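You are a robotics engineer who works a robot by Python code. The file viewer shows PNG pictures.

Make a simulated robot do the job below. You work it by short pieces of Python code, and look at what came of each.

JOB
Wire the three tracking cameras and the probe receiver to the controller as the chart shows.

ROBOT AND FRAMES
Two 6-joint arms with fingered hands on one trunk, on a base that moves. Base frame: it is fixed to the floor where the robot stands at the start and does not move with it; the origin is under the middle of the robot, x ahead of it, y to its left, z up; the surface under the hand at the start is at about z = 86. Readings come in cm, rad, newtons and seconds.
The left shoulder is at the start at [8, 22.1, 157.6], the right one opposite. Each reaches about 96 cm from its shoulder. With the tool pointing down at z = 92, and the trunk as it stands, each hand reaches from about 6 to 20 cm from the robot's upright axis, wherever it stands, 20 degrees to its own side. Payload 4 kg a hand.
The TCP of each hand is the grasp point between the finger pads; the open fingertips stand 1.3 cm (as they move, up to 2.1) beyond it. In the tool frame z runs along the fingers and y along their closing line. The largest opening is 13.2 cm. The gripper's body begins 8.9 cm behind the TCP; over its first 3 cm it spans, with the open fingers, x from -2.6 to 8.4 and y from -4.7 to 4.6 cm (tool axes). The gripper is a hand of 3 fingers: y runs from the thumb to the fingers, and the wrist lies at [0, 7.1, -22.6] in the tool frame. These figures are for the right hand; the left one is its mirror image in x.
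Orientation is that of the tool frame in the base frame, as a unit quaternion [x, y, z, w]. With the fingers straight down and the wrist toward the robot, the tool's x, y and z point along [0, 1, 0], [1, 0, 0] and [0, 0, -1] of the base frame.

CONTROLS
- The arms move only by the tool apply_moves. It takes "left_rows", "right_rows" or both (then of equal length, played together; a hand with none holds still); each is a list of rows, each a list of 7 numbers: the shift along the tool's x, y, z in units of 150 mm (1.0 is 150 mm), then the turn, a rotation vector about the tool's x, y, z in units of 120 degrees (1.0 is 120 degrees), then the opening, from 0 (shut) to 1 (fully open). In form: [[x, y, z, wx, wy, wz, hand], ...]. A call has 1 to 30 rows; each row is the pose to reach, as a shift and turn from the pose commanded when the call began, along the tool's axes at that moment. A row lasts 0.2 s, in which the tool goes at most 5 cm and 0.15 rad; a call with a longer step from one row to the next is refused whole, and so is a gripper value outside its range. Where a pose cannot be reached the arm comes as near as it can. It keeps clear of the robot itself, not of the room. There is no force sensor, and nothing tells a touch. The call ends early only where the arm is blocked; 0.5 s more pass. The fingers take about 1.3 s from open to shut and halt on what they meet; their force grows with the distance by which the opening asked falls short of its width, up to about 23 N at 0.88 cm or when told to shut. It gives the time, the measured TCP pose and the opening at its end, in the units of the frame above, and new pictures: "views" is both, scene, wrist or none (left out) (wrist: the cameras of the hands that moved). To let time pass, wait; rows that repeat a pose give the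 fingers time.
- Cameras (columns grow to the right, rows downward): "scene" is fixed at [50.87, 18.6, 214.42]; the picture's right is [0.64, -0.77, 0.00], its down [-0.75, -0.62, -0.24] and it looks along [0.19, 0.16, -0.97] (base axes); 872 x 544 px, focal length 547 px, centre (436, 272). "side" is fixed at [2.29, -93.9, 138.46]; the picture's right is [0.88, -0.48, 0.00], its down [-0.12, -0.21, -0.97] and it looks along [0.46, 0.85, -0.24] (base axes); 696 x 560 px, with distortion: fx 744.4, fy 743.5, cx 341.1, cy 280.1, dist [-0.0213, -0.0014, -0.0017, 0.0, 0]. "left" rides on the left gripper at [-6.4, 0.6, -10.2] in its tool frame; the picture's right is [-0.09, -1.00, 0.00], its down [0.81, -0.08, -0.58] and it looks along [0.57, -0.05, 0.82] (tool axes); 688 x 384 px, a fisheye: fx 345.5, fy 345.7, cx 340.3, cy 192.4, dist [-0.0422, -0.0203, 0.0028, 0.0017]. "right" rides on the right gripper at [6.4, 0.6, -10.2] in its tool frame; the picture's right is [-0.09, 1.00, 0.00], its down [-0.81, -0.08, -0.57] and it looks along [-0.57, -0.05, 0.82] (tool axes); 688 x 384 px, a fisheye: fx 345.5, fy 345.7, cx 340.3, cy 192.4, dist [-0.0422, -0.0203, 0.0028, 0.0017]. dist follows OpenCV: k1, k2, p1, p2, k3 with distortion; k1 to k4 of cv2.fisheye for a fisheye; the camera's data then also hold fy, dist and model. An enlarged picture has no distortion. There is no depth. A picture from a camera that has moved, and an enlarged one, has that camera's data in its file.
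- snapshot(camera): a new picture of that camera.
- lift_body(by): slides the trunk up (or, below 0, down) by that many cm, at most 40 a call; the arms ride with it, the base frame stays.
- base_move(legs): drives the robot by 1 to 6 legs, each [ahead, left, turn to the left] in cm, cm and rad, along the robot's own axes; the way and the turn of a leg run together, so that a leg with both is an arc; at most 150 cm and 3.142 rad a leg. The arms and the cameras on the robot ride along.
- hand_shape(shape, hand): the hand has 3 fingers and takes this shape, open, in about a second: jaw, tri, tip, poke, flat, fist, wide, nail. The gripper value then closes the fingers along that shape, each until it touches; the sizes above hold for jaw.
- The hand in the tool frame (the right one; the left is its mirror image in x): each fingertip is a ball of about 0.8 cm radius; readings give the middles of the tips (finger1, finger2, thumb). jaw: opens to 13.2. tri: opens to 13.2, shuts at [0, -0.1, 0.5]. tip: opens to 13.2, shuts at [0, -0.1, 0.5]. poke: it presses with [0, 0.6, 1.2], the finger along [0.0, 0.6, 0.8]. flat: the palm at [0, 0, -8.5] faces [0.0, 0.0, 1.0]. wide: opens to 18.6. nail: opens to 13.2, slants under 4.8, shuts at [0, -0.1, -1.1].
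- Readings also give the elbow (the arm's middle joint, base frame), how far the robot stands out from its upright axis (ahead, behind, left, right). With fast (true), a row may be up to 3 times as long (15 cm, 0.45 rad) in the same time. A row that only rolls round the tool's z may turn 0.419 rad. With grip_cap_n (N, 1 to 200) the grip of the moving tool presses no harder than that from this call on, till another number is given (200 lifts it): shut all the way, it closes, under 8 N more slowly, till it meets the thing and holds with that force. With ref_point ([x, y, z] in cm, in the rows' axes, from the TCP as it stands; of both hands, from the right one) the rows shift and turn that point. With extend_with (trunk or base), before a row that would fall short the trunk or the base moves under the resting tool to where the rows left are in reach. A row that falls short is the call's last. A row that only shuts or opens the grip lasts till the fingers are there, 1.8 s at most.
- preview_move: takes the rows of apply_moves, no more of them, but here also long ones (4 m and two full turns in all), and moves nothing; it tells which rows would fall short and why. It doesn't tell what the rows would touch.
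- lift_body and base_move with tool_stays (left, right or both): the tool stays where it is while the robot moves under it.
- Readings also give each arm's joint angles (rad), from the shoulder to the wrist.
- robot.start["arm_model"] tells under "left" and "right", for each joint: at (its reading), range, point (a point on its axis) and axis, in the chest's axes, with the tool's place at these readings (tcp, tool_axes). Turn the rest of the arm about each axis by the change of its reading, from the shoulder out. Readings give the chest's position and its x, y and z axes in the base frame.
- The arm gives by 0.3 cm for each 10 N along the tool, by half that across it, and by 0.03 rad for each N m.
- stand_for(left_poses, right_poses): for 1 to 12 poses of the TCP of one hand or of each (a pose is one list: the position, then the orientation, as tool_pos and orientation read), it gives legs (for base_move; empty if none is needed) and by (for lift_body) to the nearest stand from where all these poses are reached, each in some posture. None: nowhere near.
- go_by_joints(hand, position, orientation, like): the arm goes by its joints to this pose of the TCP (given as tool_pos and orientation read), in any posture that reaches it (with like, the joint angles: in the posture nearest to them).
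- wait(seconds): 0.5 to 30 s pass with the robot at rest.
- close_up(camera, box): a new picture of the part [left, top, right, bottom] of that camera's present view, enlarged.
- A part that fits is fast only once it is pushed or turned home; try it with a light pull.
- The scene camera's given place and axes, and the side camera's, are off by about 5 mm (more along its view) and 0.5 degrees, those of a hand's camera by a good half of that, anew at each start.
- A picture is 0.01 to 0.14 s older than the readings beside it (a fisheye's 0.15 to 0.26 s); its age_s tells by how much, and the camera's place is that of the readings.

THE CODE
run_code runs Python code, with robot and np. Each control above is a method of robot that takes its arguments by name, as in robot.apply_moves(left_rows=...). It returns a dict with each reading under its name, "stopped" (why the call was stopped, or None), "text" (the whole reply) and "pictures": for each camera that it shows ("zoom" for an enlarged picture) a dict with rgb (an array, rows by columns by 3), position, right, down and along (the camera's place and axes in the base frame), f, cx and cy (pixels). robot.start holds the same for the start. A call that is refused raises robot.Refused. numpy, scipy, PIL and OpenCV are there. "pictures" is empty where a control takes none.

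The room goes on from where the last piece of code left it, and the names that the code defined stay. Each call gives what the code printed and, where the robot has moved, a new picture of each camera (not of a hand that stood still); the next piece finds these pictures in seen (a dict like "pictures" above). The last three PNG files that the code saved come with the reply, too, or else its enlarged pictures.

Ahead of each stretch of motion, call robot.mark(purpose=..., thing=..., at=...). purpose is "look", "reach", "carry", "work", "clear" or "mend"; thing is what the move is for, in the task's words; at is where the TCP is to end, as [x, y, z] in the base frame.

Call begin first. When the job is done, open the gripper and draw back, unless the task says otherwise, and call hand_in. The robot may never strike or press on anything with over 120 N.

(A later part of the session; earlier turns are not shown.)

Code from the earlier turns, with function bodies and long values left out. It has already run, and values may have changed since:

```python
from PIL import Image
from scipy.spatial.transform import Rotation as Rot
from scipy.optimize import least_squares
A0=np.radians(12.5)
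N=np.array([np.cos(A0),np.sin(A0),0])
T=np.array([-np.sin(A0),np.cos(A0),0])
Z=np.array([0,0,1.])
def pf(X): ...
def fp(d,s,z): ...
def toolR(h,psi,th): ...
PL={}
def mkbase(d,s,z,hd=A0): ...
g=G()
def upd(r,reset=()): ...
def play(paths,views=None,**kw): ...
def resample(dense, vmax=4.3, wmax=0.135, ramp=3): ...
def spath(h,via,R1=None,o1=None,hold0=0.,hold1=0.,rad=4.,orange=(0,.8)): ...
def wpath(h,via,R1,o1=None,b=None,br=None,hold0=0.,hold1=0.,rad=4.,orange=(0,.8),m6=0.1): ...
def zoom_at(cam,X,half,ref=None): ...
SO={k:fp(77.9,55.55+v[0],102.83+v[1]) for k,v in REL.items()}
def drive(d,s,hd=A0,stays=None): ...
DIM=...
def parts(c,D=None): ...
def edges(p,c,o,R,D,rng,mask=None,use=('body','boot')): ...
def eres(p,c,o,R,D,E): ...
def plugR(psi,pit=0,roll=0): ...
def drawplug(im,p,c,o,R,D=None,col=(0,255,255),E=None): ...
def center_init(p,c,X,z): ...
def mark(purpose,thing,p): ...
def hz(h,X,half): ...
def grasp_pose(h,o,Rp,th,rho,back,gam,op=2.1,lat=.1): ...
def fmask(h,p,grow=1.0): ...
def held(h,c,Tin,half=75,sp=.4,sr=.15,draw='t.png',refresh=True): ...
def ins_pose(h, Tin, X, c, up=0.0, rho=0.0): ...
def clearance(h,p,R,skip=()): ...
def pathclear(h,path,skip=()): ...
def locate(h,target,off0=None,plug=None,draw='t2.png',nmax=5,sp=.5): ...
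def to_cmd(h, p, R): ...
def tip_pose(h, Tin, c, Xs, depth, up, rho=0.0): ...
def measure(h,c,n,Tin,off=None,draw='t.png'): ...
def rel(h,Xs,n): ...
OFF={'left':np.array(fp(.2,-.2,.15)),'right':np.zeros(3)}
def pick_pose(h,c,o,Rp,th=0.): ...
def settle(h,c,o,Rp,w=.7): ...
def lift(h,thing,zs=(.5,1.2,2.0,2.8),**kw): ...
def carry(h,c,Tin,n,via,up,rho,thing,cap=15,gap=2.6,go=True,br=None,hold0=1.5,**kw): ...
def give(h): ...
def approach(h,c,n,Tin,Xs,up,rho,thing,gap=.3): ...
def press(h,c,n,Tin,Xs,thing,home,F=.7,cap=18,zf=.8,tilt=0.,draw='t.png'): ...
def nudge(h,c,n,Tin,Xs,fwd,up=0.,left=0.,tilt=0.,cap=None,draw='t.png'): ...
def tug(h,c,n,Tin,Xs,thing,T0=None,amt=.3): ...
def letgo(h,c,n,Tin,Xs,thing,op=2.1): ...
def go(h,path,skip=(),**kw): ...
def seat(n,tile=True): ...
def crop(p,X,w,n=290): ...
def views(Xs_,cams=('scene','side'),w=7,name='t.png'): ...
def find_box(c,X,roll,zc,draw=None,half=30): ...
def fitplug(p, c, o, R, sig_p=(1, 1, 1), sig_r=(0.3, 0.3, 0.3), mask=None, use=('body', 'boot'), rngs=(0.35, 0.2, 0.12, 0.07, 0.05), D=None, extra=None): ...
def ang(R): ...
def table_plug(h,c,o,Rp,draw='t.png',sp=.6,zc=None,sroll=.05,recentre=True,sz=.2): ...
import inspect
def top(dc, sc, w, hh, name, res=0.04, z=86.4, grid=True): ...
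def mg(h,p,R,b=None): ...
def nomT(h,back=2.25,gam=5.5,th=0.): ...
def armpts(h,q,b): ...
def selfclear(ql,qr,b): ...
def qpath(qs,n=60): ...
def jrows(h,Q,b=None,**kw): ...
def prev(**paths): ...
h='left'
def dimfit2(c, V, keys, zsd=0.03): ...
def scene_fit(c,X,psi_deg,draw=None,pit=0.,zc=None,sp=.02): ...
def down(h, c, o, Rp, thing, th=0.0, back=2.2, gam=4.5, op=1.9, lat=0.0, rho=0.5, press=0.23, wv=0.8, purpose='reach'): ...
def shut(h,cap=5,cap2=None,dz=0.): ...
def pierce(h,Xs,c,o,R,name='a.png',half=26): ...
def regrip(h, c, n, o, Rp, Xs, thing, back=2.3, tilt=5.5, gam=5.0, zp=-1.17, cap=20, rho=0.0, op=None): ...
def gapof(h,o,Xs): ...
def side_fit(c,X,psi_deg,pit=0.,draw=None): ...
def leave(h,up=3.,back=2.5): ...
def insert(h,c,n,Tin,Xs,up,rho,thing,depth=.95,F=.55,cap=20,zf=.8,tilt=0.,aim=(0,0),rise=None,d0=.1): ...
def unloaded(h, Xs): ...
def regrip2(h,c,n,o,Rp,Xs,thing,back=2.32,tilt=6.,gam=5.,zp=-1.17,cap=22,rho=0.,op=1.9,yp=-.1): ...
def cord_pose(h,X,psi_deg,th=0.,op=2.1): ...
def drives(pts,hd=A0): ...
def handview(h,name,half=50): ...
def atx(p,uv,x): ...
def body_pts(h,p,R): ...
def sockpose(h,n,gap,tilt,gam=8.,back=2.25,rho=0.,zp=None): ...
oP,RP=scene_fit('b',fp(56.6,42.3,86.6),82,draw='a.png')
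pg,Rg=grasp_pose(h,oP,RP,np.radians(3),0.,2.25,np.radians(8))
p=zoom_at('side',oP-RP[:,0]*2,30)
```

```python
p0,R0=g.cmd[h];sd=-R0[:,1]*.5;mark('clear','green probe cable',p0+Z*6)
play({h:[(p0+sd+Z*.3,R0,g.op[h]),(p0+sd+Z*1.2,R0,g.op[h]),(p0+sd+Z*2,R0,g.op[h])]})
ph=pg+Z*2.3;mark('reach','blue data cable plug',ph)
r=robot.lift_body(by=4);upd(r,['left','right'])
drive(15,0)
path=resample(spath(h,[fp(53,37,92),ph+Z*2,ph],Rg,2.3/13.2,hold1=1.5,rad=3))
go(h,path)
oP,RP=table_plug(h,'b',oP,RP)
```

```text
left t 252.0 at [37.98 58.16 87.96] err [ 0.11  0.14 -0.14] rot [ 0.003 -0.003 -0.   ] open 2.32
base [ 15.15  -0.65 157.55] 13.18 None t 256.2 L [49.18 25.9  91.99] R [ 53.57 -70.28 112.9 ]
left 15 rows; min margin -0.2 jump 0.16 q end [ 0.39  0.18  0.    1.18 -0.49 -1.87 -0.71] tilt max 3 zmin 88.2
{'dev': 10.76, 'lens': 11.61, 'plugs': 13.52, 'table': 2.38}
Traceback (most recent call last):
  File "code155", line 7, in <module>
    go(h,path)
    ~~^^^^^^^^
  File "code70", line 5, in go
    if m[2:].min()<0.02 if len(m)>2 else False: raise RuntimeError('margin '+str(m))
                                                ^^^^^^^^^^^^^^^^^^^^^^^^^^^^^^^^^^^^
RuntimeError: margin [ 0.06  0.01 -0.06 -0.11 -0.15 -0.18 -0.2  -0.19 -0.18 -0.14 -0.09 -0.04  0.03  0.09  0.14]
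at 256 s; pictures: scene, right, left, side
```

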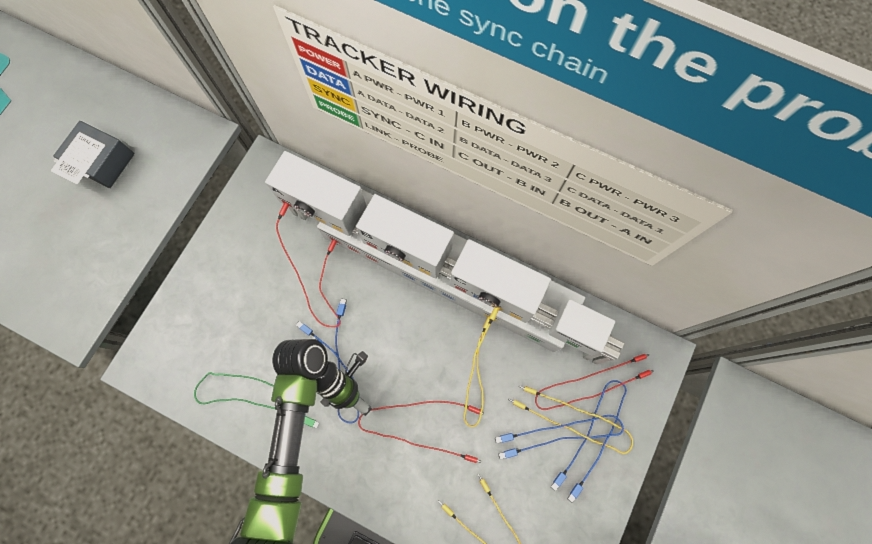

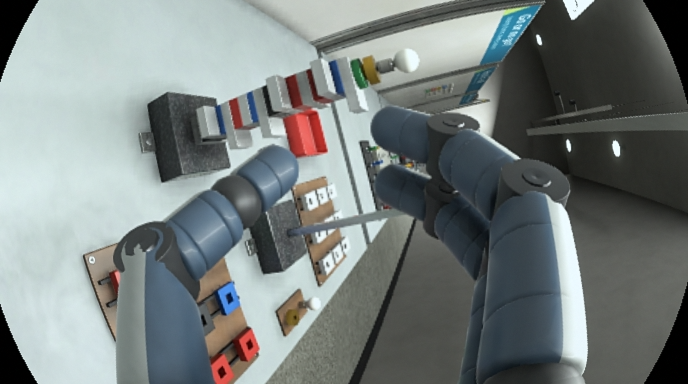

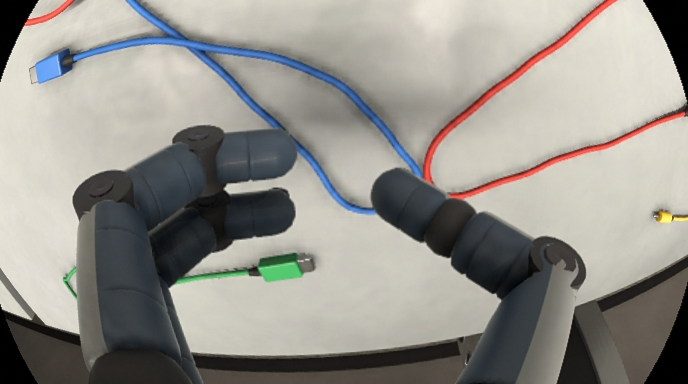

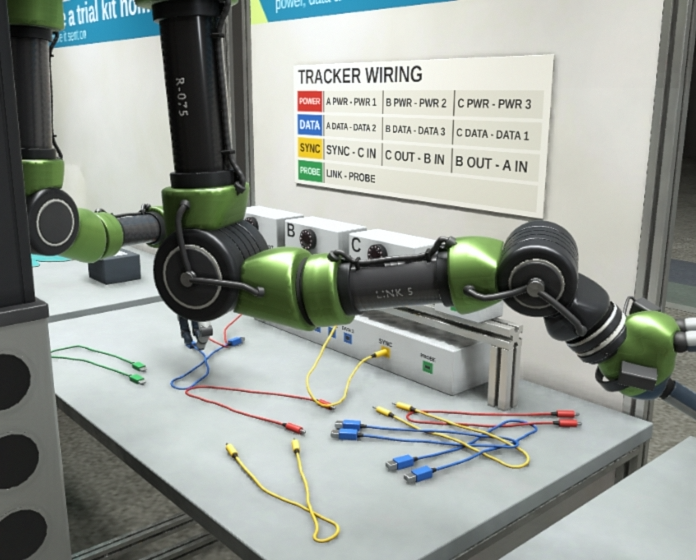

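```python
path=resample(wpath(h,[fp(50,35,90.5),fp(53.5,41.5,88.7),ph],Rg,2.3/13.2,hold1=2.5,rad=3,m6=.06))
go(h,path)
oP,RP=table_plug(h,'b',oP,RP)
```

```text
left 16 rows; min margin 0.06 jump 0.15 q end [ 0.39  0.18  0.    1.18 -0.49 -1.87 -0.71] tilt max 15 zmin 88.2
{'dev': 10.76, 'lens': 11.61, 'plugs': 13.52, 'table': 2.38}
left t 260.0 at [56.51 41.5  88.09] err [ 0.04  0.05 -0.07] rot [ 0.004  0.003 -0.002] open 2.32
table plug [57.06 43.77 86.62] [80.7  1.  -0. ] 187 0.16 in tool [ 2.23 -0.1   1.7 ] tool-cmd [0.02 0.08 0.03]
at 260 s; pictures: scene, left, side, t.png
```

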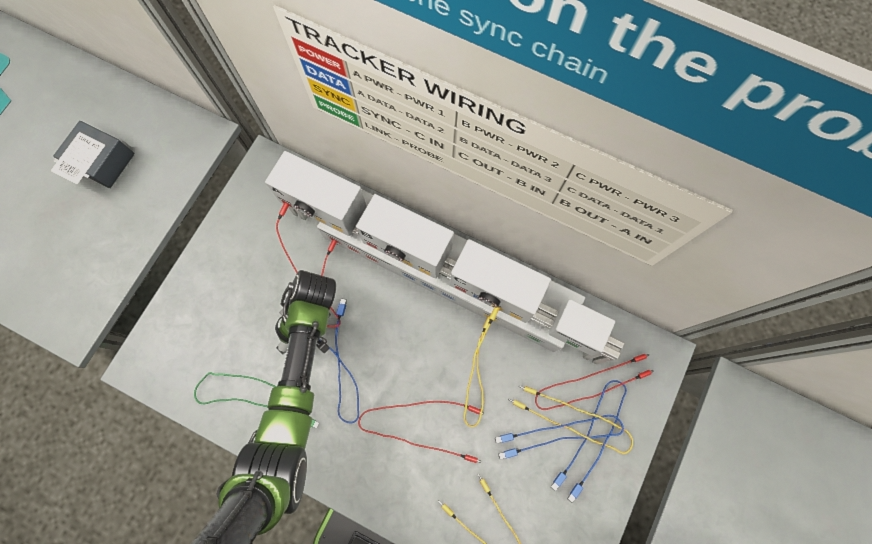

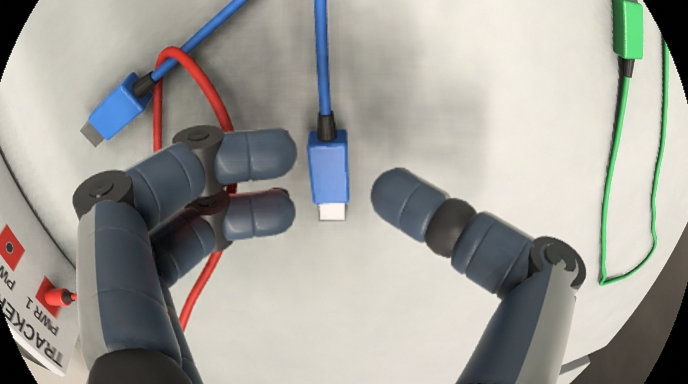

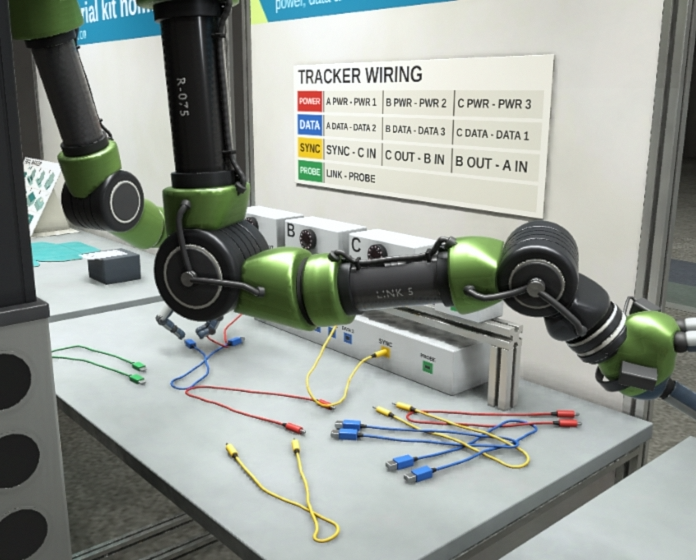

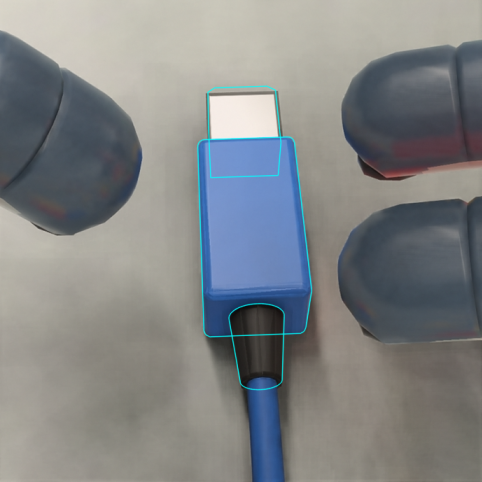

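```python
th_='blue data cable to DATA 1'
Tin=down(h,'b',oP,RP,'blue data cable plug',th=3.,back=2.22,gam=8,op=2.3,lat=.03,press=.2)
T1,pz,o_,R_=held(h,'b',Tin,draw=None,refresh=False)
shut(h,5,14)
lift(h,th_)
Tin,pz,o_,R_=held(h,'b',T1)
```

```text
contact by eye 85.80 by command 85.85
left t 261.4 at [56.65 41.49 85.9 ] err [-0.08 -0.05  0.29] rot [0.003 0.004 0.004] open 2.42
tips pushed up by [0. 0. 0.] [[-1.23, 2.05, -1.01], [1.22, 1.99, -1.11], [0.04, -2.13, -1.16]]
plug [56.963 43.68  86.546] [80.7  0.4  0.2] n 184 0.2 [0.003 0.015 0.017 0.007 0.006 0.002] | in tool [ 2.17 -0.44 -0.63] theta 2.7 yaw-to-thumb 7.6
left t 262.3 at [56.75 41.43 85.84] err [ 0.02 -0.12  0.23] rot [0.004 0.002 0.002] open 0.83
[[-1.2, 1.24, -1.01], [1.2, 1.28, -1.05], [-0.01, -1.34, -1.15]]
left t 262.7 at [56.81 41.55 85.74] err [0.08 0.   0.13] rot [0.004 0.002 0.004] open 0.97
[[-1.18, 1.07, -1.1], [1.1, 1.2, -1.11], [-0.04, -1.32, -1.29]]
left t 264.7 at [56.81 41.49 88.32] err [ 0.08 -0.06 -0.09] rot [0.004 0.002 0.004] open 0.98
[[-1.18, 1.07, -1.1], [1.22, 1.19, -0.98], [-0.04, -1.32, -1.29]]
plug [57.194 43.938 89.219] [80.2  0.8  3.7] n 103 0.52 [0.005 0.03  0.034 0.011 0.008 0.003] | in tool [ 2.29 -0.27 -0.71] theta 2.3 yaw-to-thumb 7.3
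at 265 s; pictures: scene, left, side, t.png
```

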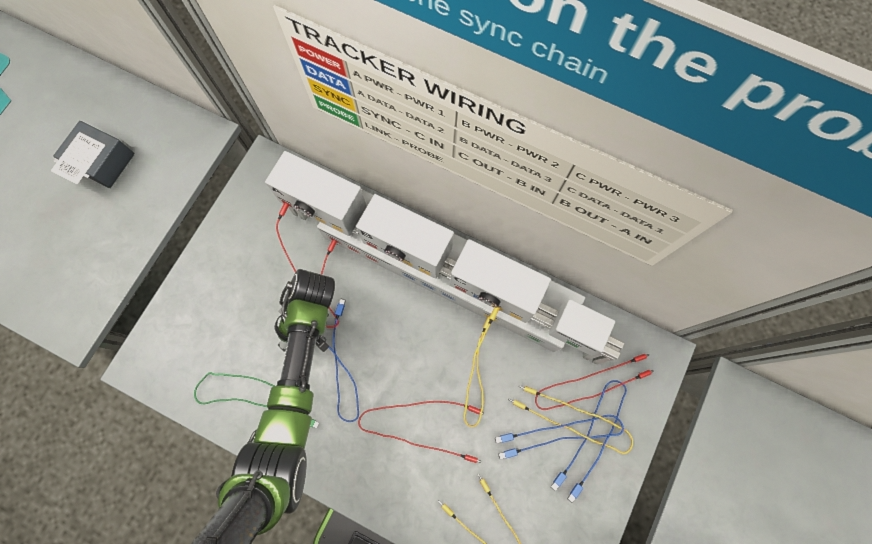

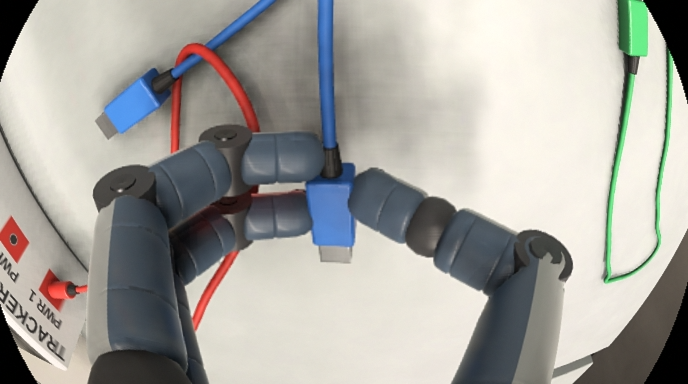

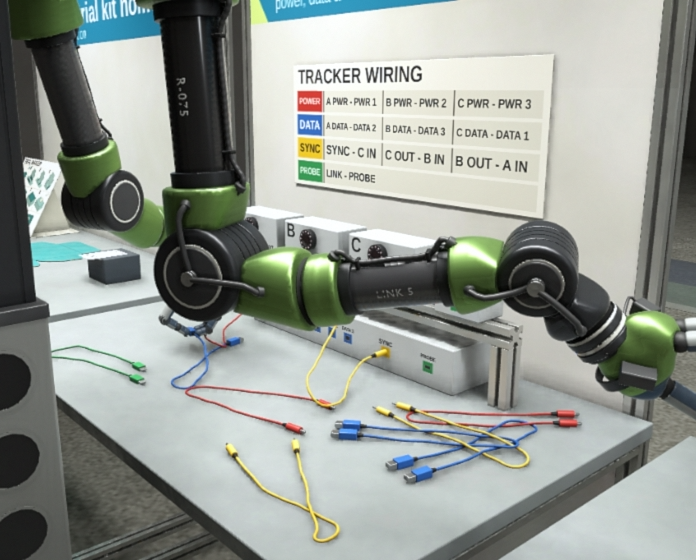

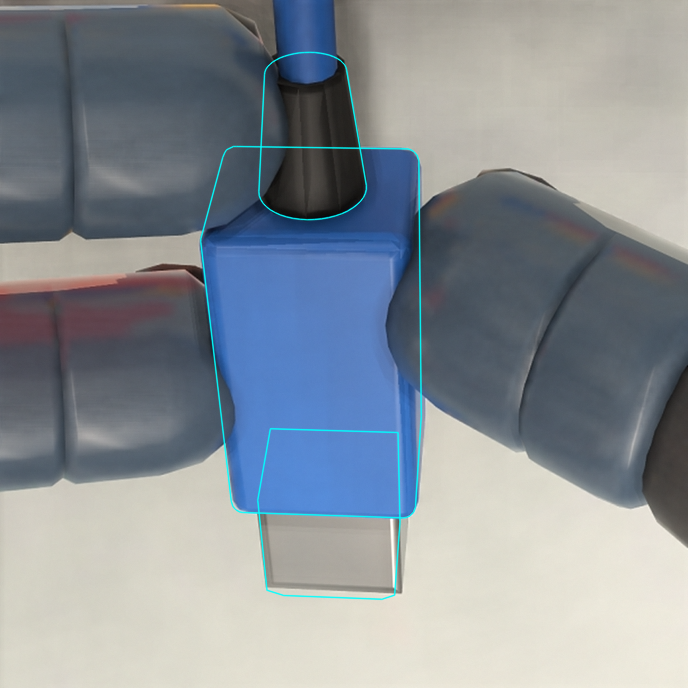

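```python
src=inspect.getsource(held).replace("mask=fmask(h,pz))","mask=fmask(h,pz),use=('body','boot','pin') if c in 'bg' else ('body','boot'))");exec(src)
DIM['b'].update(pc=.3,pd=.16)
Tin,pz,o_,R_=held(h,'b',Tin,refresh=False,draw='a.png')
n='DATA1'
res=carry(h,'b',Tin,n,[fp(55,36,89.8),fp(60,27.5,90)],2.,0,th_,cap=14,hold0=1.,vmax=3.)
if res is None: Tin,Xs,o_,R_=measure(h,'b',n,Tin,OFF[h])
```

```text
plug [57.186 43.9   89.241] [79.9  0.4  3.3] n 140 0.78 [0.003 0.025 0.029 0.009 0.006 0.002] | in tool [ 2.26 -0.26 -0.75] theta 2.6 yaw-to-thumb 6.9
left 14 rows; min margin 0.12 jump 0.09 q end [-0.02  0.26  0.    1.1  -0.66 -1.27 -1.48] tilt max 8 zmin 88.6
{'dev': 3.85, 'lens': 3.42, 'plugs': 13.43, 'table': 2.87}
margin at full depth [0.49, 0.39]
left t 272.6 at [71.89 26.12 88.84] err [-0.1   0.06 -0.15] rot [ 0.001  0.006 -0.004] open 0.98
[[-1.18, 1.07, -1.1], [1.22, 1.19, -0.98], [-0.04, -1.32, -1.29]]
plug [74.082 26.317 89.9  ] [0.4 2.1 2.2] n 135 0.43 [0.025 0.004 0.027 0.008 0.006 0.002] | in tool [ 2.26 -0.29 -0.77] theta 2.2 yaw-to-thumb 7.5
socket DATA1 [78.118 26.201 90.097] off [ 0.218 -0.099  0.287] rot [-0.    -0.017 -0.001] bias 0.025 [('DATA1', 56), ('DATA2', 33), ('PWR2', 56)] med 0.23 [0.015 0.003 0.009]
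socket - tip (ahead,left,up) [ 2.736 -0.127  0.15 ]
at 273 s; pictures: scene, left, side, a.png, t.png
```

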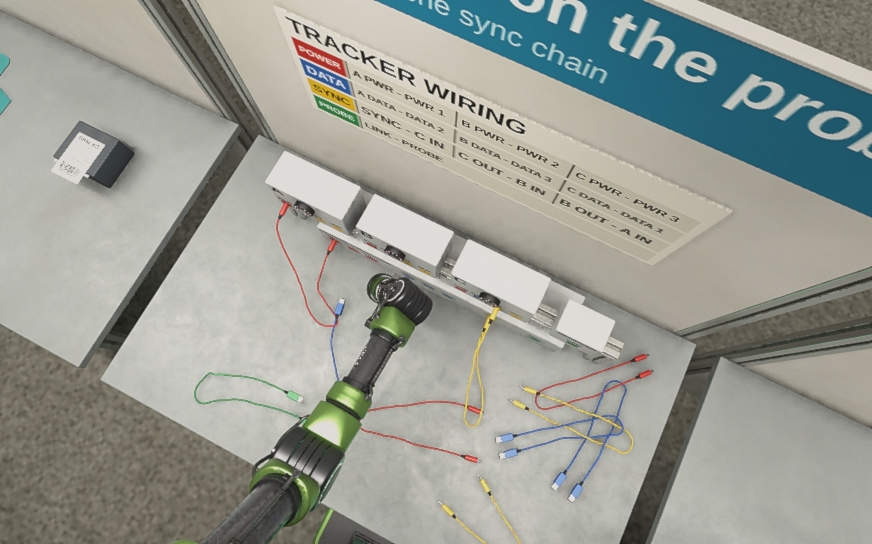

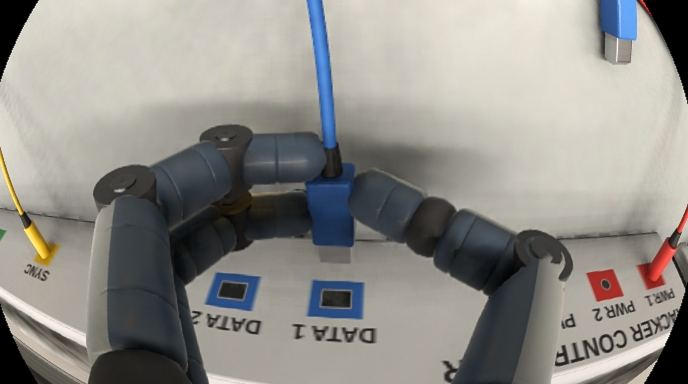

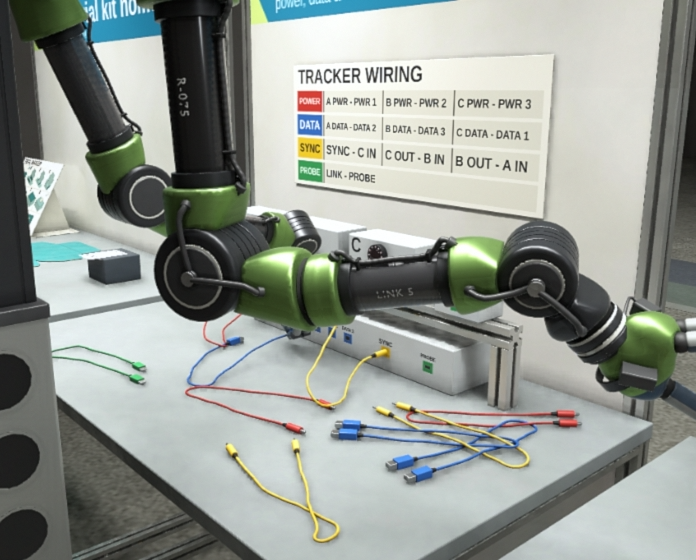

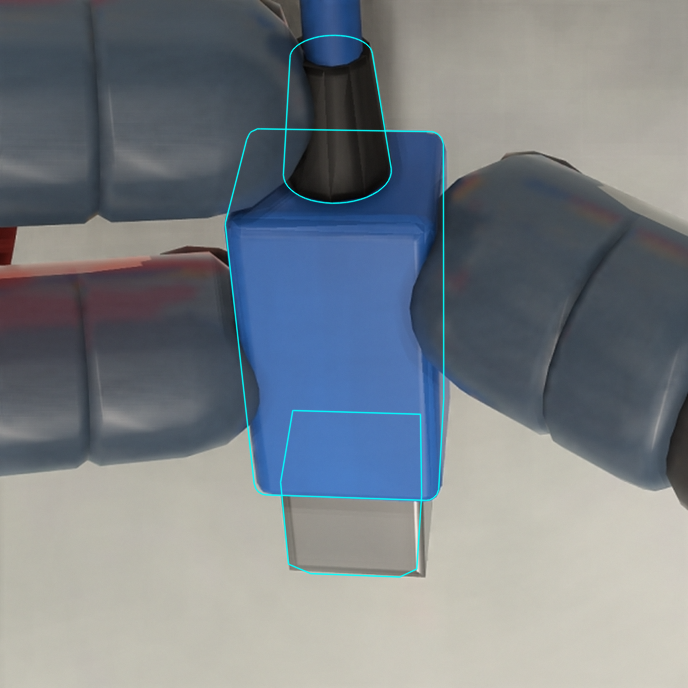

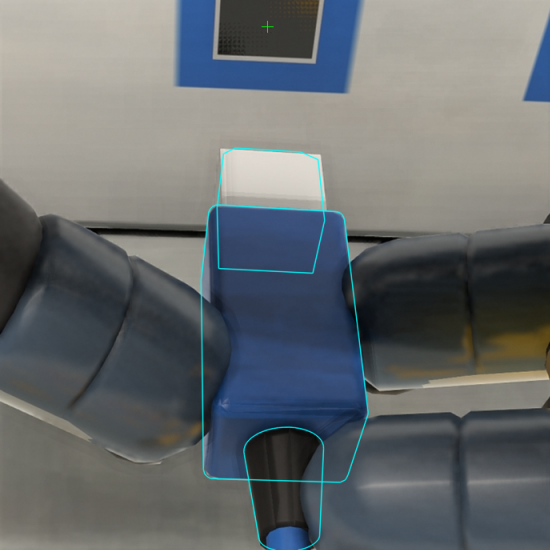

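```python
exec(inspect.getsource(parts).replace("rect(D['pl'],D['pw']-k2,D['ph']-k2)","rect(D['pl'],D['pw']-D.get('pdw',k2),D['ph']-k2)"))
DIM['b'].update(pdw=0.,pc=.25,pd=.2)
def dimfit3(c,V,keys):
    D=dict(DIM[c]);nk=len(keys)
    def unp(x):
        D2=dict(D);D2.update(zip(keys,x[:nk]))
        return D2,[(v[1]+x[nk+6*i:nk+6*i+3],v[2]@Rot.from_rotvec(x[nk+6*i+3:nk+6*i+6]).as_matrix()) for i,v in enumerate(V)]
    x=np.r_[[D[k] for k in keys],np.zeros(6*len(V))];x0=x.copy()
    for rng in(.15,.1,.07,.05,.04):
        D2,Ps=unp(x);E=[edges(v[0],c,*Ps[i],D2,rng,v[3],('body','boot','pin')) for i,v in enumerate(V)]
        def f(x):
            D2,Ps=unp(x);r=[eres(v[0],c,*Ps[i],D2,E[i]) for i,v in enumerate(V)]+[(x[:nk]-x0[:nk])/.1]
            for i,v in enumerate(V): y=x[nk+6*i:nk+6*i+6];r+=[y[:3]/v[4],y[3:]/v[5]]
            return np.concatenate(r)
        x=least_squares(f,x,loss='soft_l1',f_scale=.7,max_nfev=12,x_scale=.05).x
    D2,Ps=unp(x);print({k:round(float(v),3) for k,v in D2.items()},[(pf(o).round(2),ang(R)) for o,R in Ps],[np.median(np.abs(eres(v[0],c,*Ps[i],D2,E[i]))).round(2) for i,v in enumerate(V)])
    return D2,Ps
V=[];pzh=hz(h,o_-R_[:,0]*1.,60);V.append((pzh,o_,R_,fmask(h,pzh),.2,.05))
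for nm in('B2a','B2b','B1b'):
    X,psi=PL[nm];X=np.r_[X[:2],86.6]
    for cam in('side','scene'):
        p=zoom_at(cam,X,20 if cam=='side' else 30);Rb=plugR(psi);Xc=center_init(p,'b',X,86.5);ob,Rb,inf=fitplug(p,'b',Xc+Rb[:,0]*1.4,Rb,sig_p=(.5,.5,.03),sig_r=(.005,.005,.05))
        if inf['med']<.6: V.append((p,ob,Rb,None,.3,.01))
print(len(V));D2,Ps=dimfit3('b',V,['L','w','h','pl','pw','ph','pc','pd','e'])
ims=[crop(dict(v[0],rgb=drawplug(v[0]['rgb'].copy(),v[0],'b',*Ps[i],D2)),Ps[i][0]-Ps[i][1][:,0]*.7,6,460) for i,v in enumerate(V[:3])]
Image.fromarray(np.hstack(ims)).save('a.png')
```

```text
4
{'L': 2.773, 'w': 0.745, 'h': 0.644, 'pl': 1.314, 'pw': 0.528, 'ph': 0.388, 'bl': 0.96, 'b0': 0.39, 'b1': 0.282, 'e': 0.149, 'pc': 0.218, 'pd': 0.181, 'pdw': 0.0} [(array([74.  , 26.32, 89.98]), array([0.4, 2.4, 2. ])), (array([ 51.56, -23.52,  86.62]), array([167. ,   0.1,  -0.1])), (array([ 51.02, -27.73,  86.68]), array([168.5,  -0.1,  -0.2])), (array([ 51.93, -10.96,  85.85]), array([132.1,  -1.1,   4.1]))] [np.float64(0.24), np.float64(0.08), np.float64(0.08), np.float64(0.31)]
at 273 s; pictures: a.png
```

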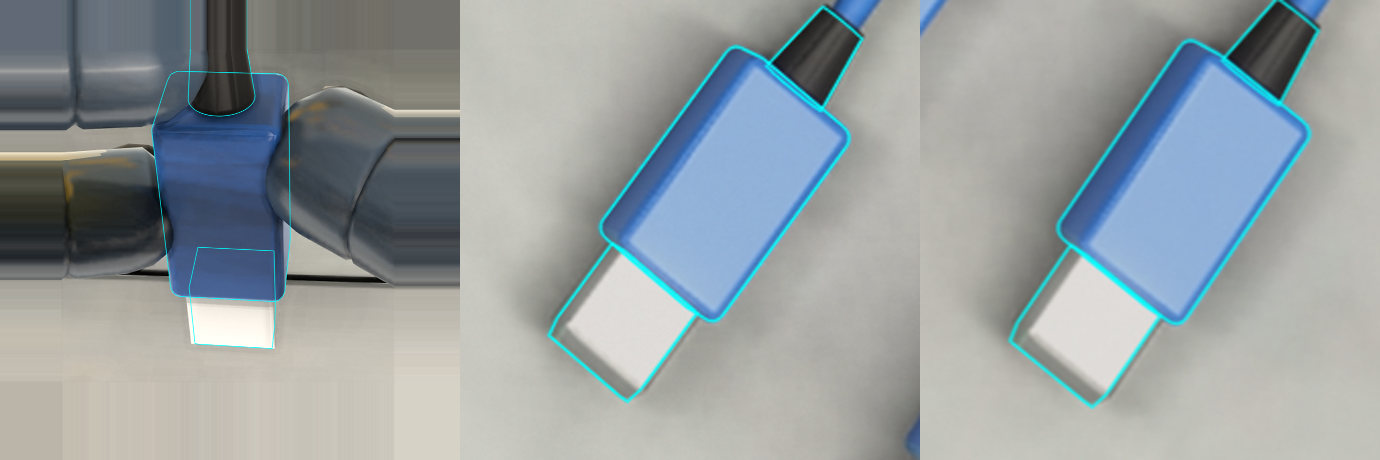

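```python
import inspect
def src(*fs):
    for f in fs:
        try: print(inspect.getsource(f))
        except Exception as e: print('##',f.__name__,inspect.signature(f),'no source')
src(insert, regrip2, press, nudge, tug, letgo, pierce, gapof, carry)
```

```text
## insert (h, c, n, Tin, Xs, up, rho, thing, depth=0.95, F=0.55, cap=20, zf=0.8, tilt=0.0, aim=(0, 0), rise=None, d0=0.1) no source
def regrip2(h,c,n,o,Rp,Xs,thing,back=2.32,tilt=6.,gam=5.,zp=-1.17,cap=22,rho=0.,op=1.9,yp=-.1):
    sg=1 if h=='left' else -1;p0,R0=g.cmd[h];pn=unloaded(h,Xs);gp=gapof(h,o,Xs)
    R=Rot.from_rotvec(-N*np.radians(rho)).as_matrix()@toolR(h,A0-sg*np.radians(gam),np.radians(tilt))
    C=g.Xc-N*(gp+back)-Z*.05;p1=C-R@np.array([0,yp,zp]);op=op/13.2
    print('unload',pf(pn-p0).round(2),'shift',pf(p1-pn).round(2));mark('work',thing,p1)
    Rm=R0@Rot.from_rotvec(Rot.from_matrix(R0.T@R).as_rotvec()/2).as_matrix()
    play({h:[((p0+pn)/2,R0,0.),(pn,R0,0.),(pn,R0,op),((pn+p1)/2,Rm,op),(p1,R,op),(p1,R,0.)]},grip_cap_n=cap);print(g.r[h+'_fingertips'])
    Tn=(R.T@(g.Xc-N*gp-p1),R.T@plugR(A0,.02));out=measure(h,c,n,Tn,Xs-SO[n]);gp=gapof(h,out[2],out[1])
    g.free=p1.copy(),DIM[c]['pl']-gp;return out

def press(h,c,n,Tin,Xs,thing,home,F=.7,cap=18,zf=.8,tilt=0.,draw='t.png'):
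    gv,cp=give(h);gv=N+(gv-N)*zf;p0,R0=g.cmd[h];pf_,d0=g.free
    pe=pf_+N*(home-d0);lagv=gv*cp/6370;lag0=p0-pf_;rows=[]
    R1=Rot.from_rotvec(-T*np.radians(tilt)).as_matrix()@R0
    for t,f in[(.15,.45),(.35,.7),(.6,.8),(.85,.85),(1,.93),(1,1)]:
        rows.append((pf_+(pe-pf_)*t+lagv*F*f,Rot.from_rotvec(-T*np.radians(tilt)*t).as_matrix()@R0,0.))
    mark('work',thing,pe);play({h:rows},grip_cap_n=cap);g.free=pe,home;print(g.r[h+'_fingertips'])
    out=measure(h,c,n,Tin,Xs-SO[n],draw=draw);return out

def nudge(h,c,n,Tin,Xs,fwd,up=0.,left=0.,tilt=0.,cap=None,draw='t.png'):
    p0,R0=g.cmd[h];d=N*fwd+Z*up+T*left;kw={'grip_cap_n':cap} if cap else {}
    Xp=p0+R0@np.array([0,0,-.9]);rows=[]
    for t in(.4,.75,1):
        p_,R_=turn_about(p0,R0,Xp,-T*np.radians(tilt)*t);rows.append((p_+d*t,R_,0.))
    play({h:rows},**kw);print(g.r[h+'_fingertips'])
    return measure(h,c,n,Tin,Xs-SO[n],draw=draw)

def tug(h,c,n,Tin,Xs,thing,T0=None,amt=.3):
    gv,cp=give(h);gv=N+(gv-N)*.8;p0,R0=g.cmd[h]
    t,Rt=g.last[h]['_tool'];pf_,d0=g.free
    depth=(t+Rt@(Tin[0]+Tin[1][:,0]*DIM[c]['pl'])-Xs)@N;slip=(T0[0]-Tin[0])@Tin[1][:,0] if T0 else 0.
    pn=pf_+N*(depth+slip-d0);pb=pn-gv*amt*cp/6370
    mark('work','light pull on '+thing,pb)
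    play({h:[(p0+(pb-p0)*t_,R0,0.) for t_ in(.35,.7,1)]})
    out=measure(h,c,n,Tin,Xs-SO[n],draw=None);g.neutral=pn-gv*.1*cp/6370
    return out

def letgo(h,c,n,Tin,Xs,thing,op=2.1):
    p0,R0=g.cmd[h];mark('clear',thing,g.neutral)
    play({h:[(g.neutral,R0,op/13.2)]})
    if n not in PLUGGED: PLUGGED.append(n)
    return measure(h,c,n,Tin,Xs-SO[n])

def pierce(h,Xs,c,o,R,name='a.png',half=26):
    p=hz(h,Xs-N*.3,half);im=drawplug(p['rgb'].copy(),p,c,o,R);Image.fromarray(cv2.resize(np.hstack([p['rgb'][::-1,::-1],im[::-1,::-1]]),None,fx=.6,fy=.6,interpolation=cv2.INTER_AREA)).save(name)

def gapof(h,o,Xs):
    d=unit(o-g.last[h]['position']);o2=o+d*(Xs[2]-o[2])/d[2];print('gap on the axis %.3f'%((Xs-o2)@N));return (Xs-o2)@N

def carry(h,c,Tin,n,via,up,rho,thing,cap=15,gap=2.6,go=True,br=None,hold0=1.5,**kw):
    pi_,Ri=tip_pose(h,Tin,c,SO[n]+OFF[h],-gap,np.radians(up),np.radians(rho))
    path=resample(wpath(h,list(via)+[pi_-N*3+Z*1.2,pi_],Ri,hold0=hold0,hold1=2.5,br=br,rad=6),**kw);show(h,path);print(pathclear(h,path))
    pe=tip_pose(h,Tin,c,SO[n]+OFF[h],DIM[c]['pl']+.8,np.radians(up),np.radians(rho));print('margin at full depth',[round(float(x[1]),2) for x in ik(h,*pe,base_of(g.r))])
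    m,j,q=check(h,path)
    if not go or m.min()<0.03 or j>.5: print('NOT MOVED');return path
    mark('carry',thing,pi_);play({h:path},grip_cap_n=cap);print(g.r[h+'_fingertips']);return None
at 273 s; pictures: none, as the robot has not moved
```

```python
print(D2); print(DIM['b']); print(g.op, g.shape)
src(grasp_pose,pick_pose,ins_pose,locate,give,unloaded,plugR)
DIMb_old=dict(DIM['b'])
DIM['b'].update({k:v for k,v in D2.items()})
Tin,Xs,o_,R_=measure('left','b','DATA1',Tin,Xs-SO['DATA1'])
pierce('left',Xs,'b',o_,R_,half=45)
```

```text
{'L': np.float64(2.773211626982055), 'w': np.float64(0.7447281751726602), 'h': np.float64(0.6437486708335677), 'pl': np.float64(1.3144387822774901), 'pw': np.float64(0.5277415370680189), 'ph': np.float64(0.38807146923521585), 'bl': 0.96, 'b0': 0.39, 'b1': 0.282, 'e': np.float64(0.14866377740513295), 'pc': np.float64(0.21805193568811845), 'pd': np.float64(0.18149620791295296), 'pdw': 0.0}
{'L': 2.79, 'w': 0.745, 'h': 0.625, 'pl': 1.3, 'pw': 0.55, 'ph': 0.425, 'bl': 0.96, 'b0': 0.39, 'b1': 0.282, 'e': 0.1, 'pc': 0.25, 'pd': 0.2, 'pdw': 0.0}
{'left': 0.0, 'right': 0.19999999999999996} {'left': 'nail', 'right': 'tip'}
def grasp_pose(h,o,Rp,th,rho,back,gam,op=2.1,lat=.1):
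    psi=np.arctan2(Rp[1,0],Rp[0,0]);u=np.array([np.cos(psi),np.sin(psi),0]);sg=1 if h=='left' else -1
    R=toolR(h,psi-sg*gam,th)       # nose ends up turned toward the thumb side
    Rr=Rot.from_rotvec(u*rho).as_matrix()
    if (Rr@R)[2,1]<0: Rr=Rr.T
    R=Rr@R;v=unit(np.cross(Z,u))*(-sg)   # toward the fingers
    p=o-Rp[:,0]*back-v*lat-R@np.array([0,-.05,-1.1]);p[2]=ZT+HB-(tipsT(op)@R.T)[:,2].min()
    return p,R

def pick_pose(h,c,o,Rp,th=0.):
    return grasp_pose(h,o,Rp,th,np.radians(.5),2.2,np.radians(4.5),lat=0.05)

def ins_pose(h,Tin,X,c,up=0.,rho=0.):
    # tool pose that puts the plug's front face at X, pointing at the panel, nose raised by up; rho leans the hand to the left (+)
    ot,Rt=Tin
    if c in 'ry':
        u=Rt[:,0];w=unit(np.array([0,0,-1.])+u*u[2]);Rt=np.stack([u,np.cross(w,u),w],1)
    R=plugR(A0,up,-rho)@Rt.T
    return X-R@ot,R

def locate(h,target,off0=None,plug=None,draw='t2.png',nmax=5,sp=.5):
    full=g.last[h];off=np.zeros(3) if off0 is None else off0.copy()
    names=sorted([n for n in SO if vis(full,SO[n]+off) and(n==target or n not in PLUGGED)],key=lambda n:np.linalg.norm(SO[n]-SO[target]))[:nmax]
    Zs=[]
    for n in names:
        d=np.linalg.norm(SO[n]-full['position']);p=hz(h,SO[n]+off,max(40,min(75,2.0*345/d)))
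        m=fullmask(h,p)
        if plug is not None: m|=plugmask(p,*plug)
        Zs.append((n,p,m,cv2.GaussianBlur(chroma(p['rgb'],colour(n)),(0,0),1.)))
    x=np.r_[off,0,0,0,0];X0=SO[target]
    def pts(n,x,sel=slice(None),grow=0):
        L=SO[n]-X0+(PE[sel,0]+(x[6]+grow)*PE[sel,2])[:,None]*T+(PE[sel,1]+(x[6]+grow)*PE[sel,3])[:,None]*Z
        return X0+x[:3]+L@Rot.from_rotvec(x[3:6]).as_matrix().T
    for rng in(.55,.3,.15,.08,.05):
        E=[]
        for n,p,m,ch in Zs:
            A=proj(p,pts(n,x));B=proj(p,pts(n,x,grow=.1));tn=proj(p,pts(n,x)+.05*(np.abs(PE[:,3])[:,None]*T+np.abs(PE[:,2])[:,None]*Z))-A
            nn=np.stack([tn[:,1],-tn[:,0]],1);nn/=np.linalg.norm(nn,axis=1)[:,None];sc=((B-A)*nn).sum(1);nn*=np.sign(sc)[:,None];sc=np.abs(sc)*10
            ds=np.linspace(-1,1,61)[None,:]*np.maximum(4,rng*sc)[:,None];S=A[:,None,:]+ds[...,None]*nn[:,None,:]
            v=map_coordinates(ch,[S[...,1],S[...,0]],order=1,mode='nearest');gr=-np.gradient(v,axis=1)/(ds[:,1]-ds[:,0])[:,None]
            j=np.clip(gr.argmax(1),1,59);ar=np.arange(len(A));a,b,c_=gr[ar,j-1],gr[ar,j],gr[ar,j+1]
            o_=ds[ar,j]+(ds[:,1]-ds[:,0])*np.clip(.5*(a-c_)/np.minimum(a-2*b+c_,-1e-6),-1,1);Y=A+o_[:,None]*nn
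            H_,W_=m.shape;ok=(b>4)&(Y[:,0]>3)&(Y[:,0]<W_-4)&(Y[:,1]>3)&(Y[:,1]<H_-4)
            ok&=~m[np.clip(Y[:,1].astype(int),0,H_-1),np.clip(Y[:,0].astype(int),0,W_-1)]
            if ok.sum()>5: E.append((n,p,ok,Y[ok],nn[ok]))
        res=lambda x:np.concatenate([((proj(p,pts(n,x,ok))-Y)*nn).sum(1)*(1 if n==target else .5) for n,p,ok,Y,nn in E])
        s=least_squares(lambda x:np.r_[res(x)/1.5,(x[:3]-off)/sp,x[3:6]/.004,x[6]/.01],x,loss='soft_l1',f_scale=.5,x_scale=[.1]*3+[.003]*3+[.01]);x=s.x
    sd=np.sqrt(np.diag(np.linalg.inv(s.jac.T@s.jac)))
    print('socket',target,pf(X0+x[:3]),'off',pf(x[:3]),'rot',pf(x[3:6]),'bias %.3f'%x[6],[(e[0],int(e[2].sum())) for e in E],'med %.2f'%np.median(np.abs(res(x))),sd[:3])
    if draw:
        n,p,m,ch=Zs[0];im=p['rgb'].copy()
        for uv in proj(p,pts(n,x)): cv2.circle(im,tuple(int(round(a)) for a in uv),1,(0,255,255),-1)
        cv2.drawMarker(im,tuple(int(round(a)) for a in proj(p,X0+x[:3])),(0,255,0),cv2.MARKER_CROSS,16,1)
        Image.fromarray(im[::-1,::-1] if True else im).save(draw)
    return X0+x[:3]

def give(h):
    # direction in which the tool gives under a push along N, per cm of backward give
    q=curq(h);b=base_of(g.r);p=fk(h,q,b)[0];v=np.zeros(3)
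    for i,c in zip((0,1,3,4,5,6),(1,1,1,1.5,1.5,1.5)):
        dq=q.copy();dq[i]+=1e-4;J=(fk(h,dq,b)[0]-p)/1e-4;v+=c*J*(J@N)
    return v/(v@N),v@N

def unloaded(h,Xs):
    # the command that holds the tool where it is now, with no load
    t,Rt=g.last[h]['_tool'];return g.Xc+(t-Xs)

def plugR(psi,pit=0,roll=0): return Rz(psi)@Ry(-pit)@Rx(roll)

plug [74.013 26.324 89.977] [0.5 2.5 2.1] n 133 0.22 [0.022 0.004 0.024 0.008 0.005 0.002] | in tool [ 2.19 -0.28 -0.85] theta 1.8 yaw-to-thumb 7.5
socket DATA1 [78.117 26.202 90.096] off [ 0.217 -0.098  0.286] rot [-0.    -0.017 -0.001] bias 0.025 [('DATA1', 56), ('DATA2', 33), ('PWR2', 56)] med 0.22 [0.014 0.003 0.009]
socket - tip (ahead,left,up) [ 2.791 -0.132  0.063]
at 273 s; pictures: t.png, a.png
```

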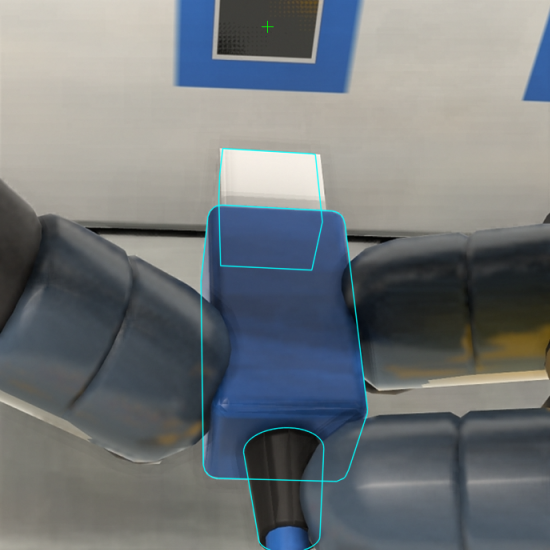

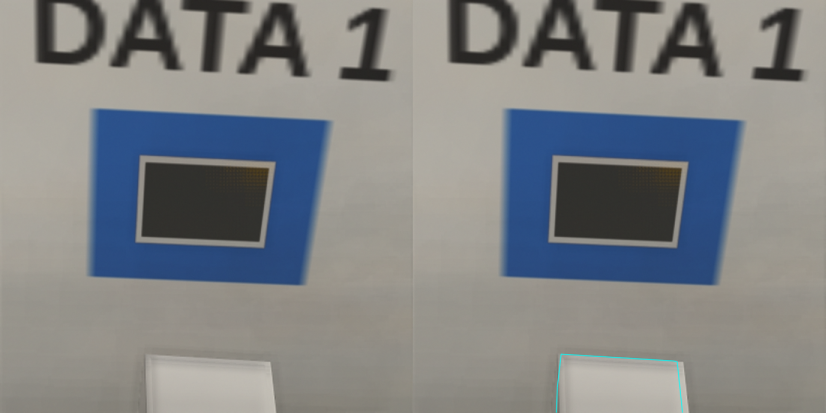

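```python
DIM['b']['pw']=.555
h='left';n='DATA1'
Tin,Xs,o_,R_=measure(h,'b',n,Tin,Xs-SO[n],draw=None)
Tin,Xs,o_,R_=approach(h,'b',n,Tin,Xs,2.,0.,th_)
pierce(h,Xs,'b',o_,R_,half=30)
```

```text
plug [74.004 26.323 89.984] [0.4 2.4 2. ] n 135 0.26 [0.022 0.004 0.024 0.008 0.005 0.002] | in tool [ 2.18 -0.28 -0.86] theta 1.9 yaw-to-thumb 7.4
socket DATA1 [78.126 26.2   90.092] off [ 0.226 -0.1    0.282] rot [ 0.    -0.014 -0.   ] bias 0.023 [('DATA1', 56), ('DATA2', 33), ('PWR2', 56)] med 0.18 [0.014 0.003 0.009]
socket - tip (ahead,left,up) [ 2.808 -0.133  0.053]
left t 274.8 at [74.48 25.88 89.02] err [-0.01 -0.03 -0.05] rot [ 0.001 -0.002  0.002] open 0.97
plug [76.671 26.109 90.108] [0.3 2.6 0.3] n 136 0.25 [0.023 0.003 0.024 0.008 0.005 0.002] | in tool [ 2.19 -0.28 -0.85] theta 1.7 yaw-to-thumb 7.5
socket DATA1 [78.257 26.183 90.092] off [ 0.357 -0.117  0.282] rot [-0.001 -0.011 -0.002] bias 0.026 [('DATA1', 45), ('PWR3', 26), ('PWR2', 56)] med 0.23 [0.031 0.004 0.025]
socket - tip (ahead,left,up) [ 0.274  0.066 -0.074]
at 275 s; pictures: scene, left, side, t.png, a.png
```

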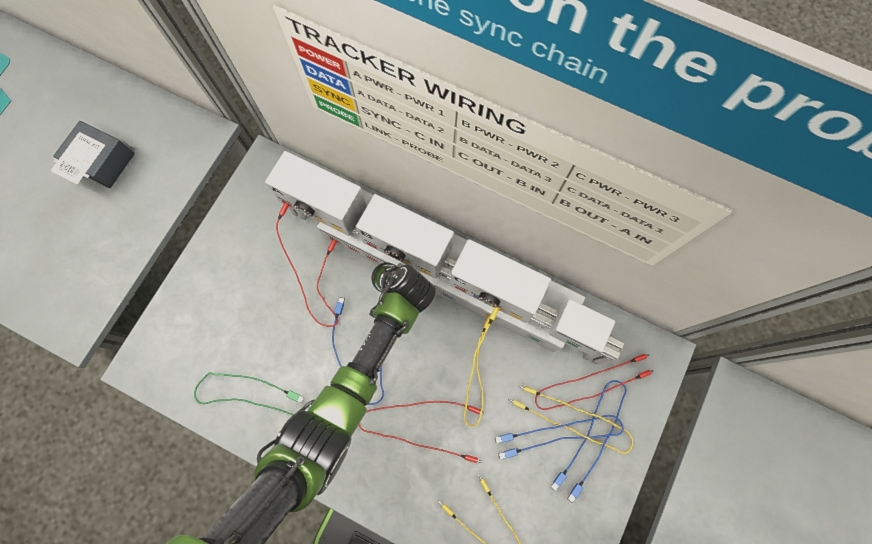

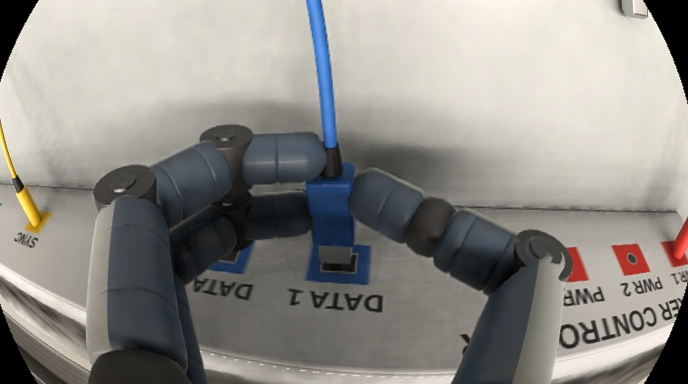

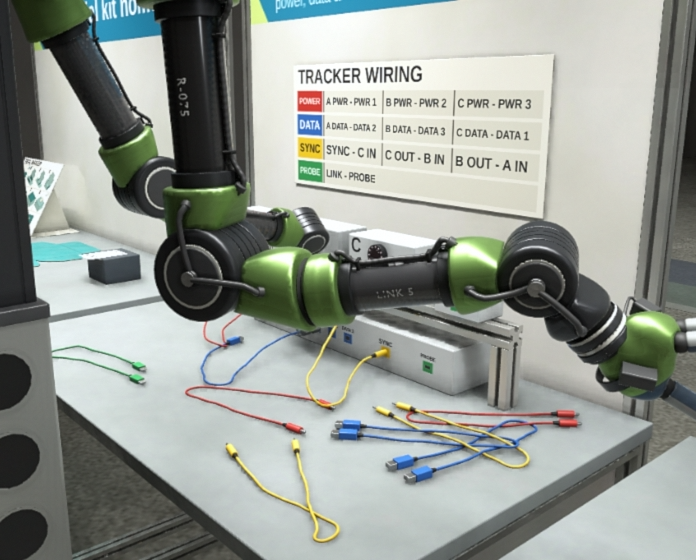

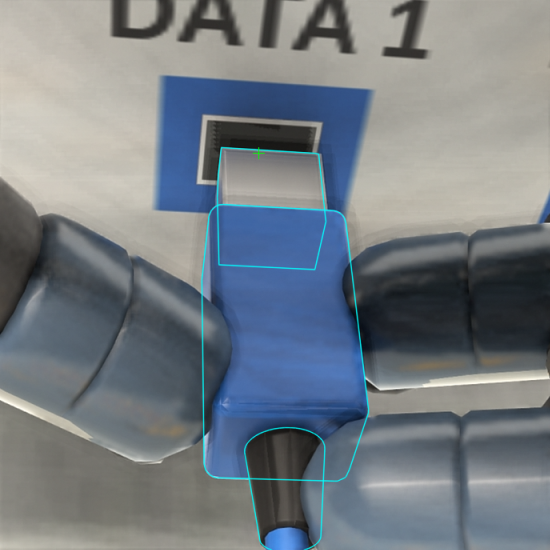

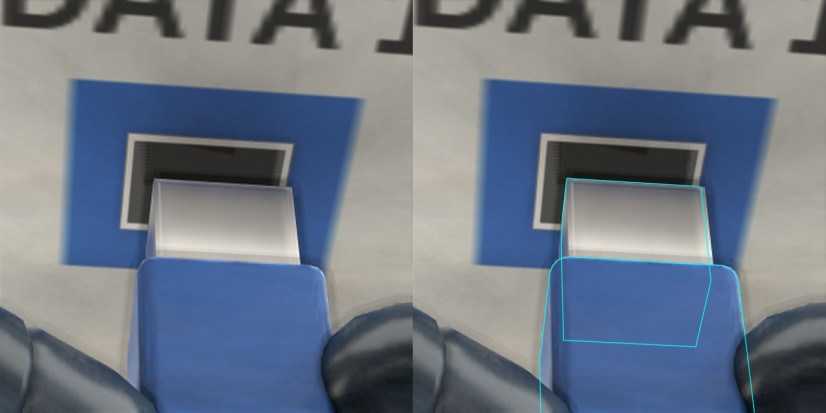

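```python
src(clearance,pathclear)
for dep in(0,.6,.95,1.3):
    for up in(0,2,4):
        p,R=tip_pose(h,Tin,'b',SO[n]+OFF[h],dep,np.radians(up),0)
        print(dep,up,pathclear(h,[(p,R,0.97/13.2)],skip=('DATA1',)))
```

```text
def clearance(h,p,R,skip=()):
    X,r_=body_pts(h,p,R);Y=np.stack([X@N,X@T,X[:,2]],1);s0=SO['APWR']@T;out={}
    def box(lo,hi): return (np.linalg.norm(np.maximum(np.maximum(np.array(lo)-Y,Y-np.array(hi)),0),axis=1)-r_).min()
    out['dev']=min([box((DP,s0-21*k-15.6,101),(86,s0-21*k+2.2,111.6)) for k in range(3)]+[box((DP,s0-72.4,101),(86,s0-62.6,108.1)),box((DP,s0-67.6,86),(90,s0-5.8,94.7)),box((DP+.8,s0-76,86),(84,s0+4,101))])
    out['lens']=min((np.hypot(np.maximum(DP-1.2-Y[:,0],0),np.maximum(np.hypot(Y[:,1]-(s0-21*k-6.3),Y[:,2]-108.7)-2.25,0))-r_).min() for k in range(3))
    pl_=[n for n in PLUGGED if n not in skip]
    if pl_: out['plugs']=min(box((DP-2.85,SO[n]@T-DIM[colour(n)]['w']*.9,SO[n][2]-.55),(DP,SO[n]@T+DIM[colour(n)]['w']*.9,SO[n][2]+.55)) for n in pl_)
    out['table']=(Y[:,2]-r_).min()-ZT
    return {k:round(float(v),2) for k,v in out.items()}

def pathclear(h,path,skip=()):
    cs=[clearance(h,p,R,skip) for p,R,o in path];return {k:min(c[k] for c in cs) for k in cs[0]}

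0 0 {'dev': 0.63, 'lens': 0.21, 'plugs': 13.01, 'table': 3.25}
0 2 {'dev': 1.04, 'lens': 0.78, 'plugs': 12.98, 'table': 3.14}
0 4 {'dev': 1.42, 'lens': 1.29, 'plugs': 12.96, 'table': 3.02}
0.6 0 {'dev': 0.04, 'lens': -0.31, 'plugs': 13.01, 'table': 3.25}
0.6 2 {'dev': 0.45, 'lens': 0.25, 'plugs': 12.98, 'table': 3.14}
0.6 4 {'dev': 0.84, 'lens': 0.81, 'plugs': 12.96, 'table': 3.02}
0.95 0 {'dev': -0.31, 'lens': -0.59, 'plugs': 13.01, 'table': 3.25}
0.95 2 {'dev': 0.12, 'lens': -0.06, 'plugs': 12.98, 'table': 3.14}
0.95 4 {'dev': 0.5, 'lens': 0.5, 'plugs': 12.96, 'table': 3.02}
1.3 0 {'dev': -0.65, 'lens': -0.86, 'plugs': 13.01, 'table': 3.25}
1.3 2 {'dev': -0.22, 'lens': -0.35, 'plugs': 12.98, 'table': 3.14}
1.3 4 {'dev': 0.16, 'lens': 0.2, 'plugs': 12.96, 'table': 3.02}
at 275 s; pictures: none, as the robot has not moved
```

```python
def fine(h,c,n,Tin,Xs,up,rho,thing,gap=.15,cap=20,aim=(0,0)):
    p1,R1=to_cmd(h,*tip_pose(h,Tin,c,Xs+T*aim[0]+Z*aim[1],-gap,np.radians(up),np.radians(rho)));p0,R0=g.cmd[h]
    Rm=R0@Rot.from_rotvec(Rot.from_matrix(R0.T@R1).as_rotvec()/2).as_matrix()
    mark('carry',thing,p1);play({h:[((p0+p1)/2,Rm,0.),(p1,R1,0.)]},grip_cap_n=cap)
    return measure(h,c,n,Tin,Xs-SO[n])
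Tin,Xs,o_,R_=fine(h,'b',n,Tin,Xs,3.,0.,th_,gap=.15,aim=(.012,0))
pierce(h,Xs,'b',o_,R_,half=30)
```

```text
left t 275.9 at [74.53 25.97 88.93] err [-0.08 -0.06 -0.04] rot [ 0.001  0.004 -0.004] open 0.9
plug [76.621 26.065 90.044] [-0.6  4.   1.8] n 135 0.19 [0.023 0.003 0.024 0.008 0.005 0.002] | in tool [ 2.2  -0.25 -0.91] theta 0.4 yaw-to-thumb 7.1
socket DATA1 [78.073 26.102 90.028] off [ 0.173 -0.198  0.218] rot [-0.003 -0.016 -0.004] bias 0.031 [('DATA1', 45), ('PWR3', 28), ('PWR2', 56)] med 0.25 [0.031 0.004 0.025]
socket - tip (ahead,left,up) [ 0.141  0.051 -0.108]
at 276 s; pictures: scene, side, t.png, a.png
```

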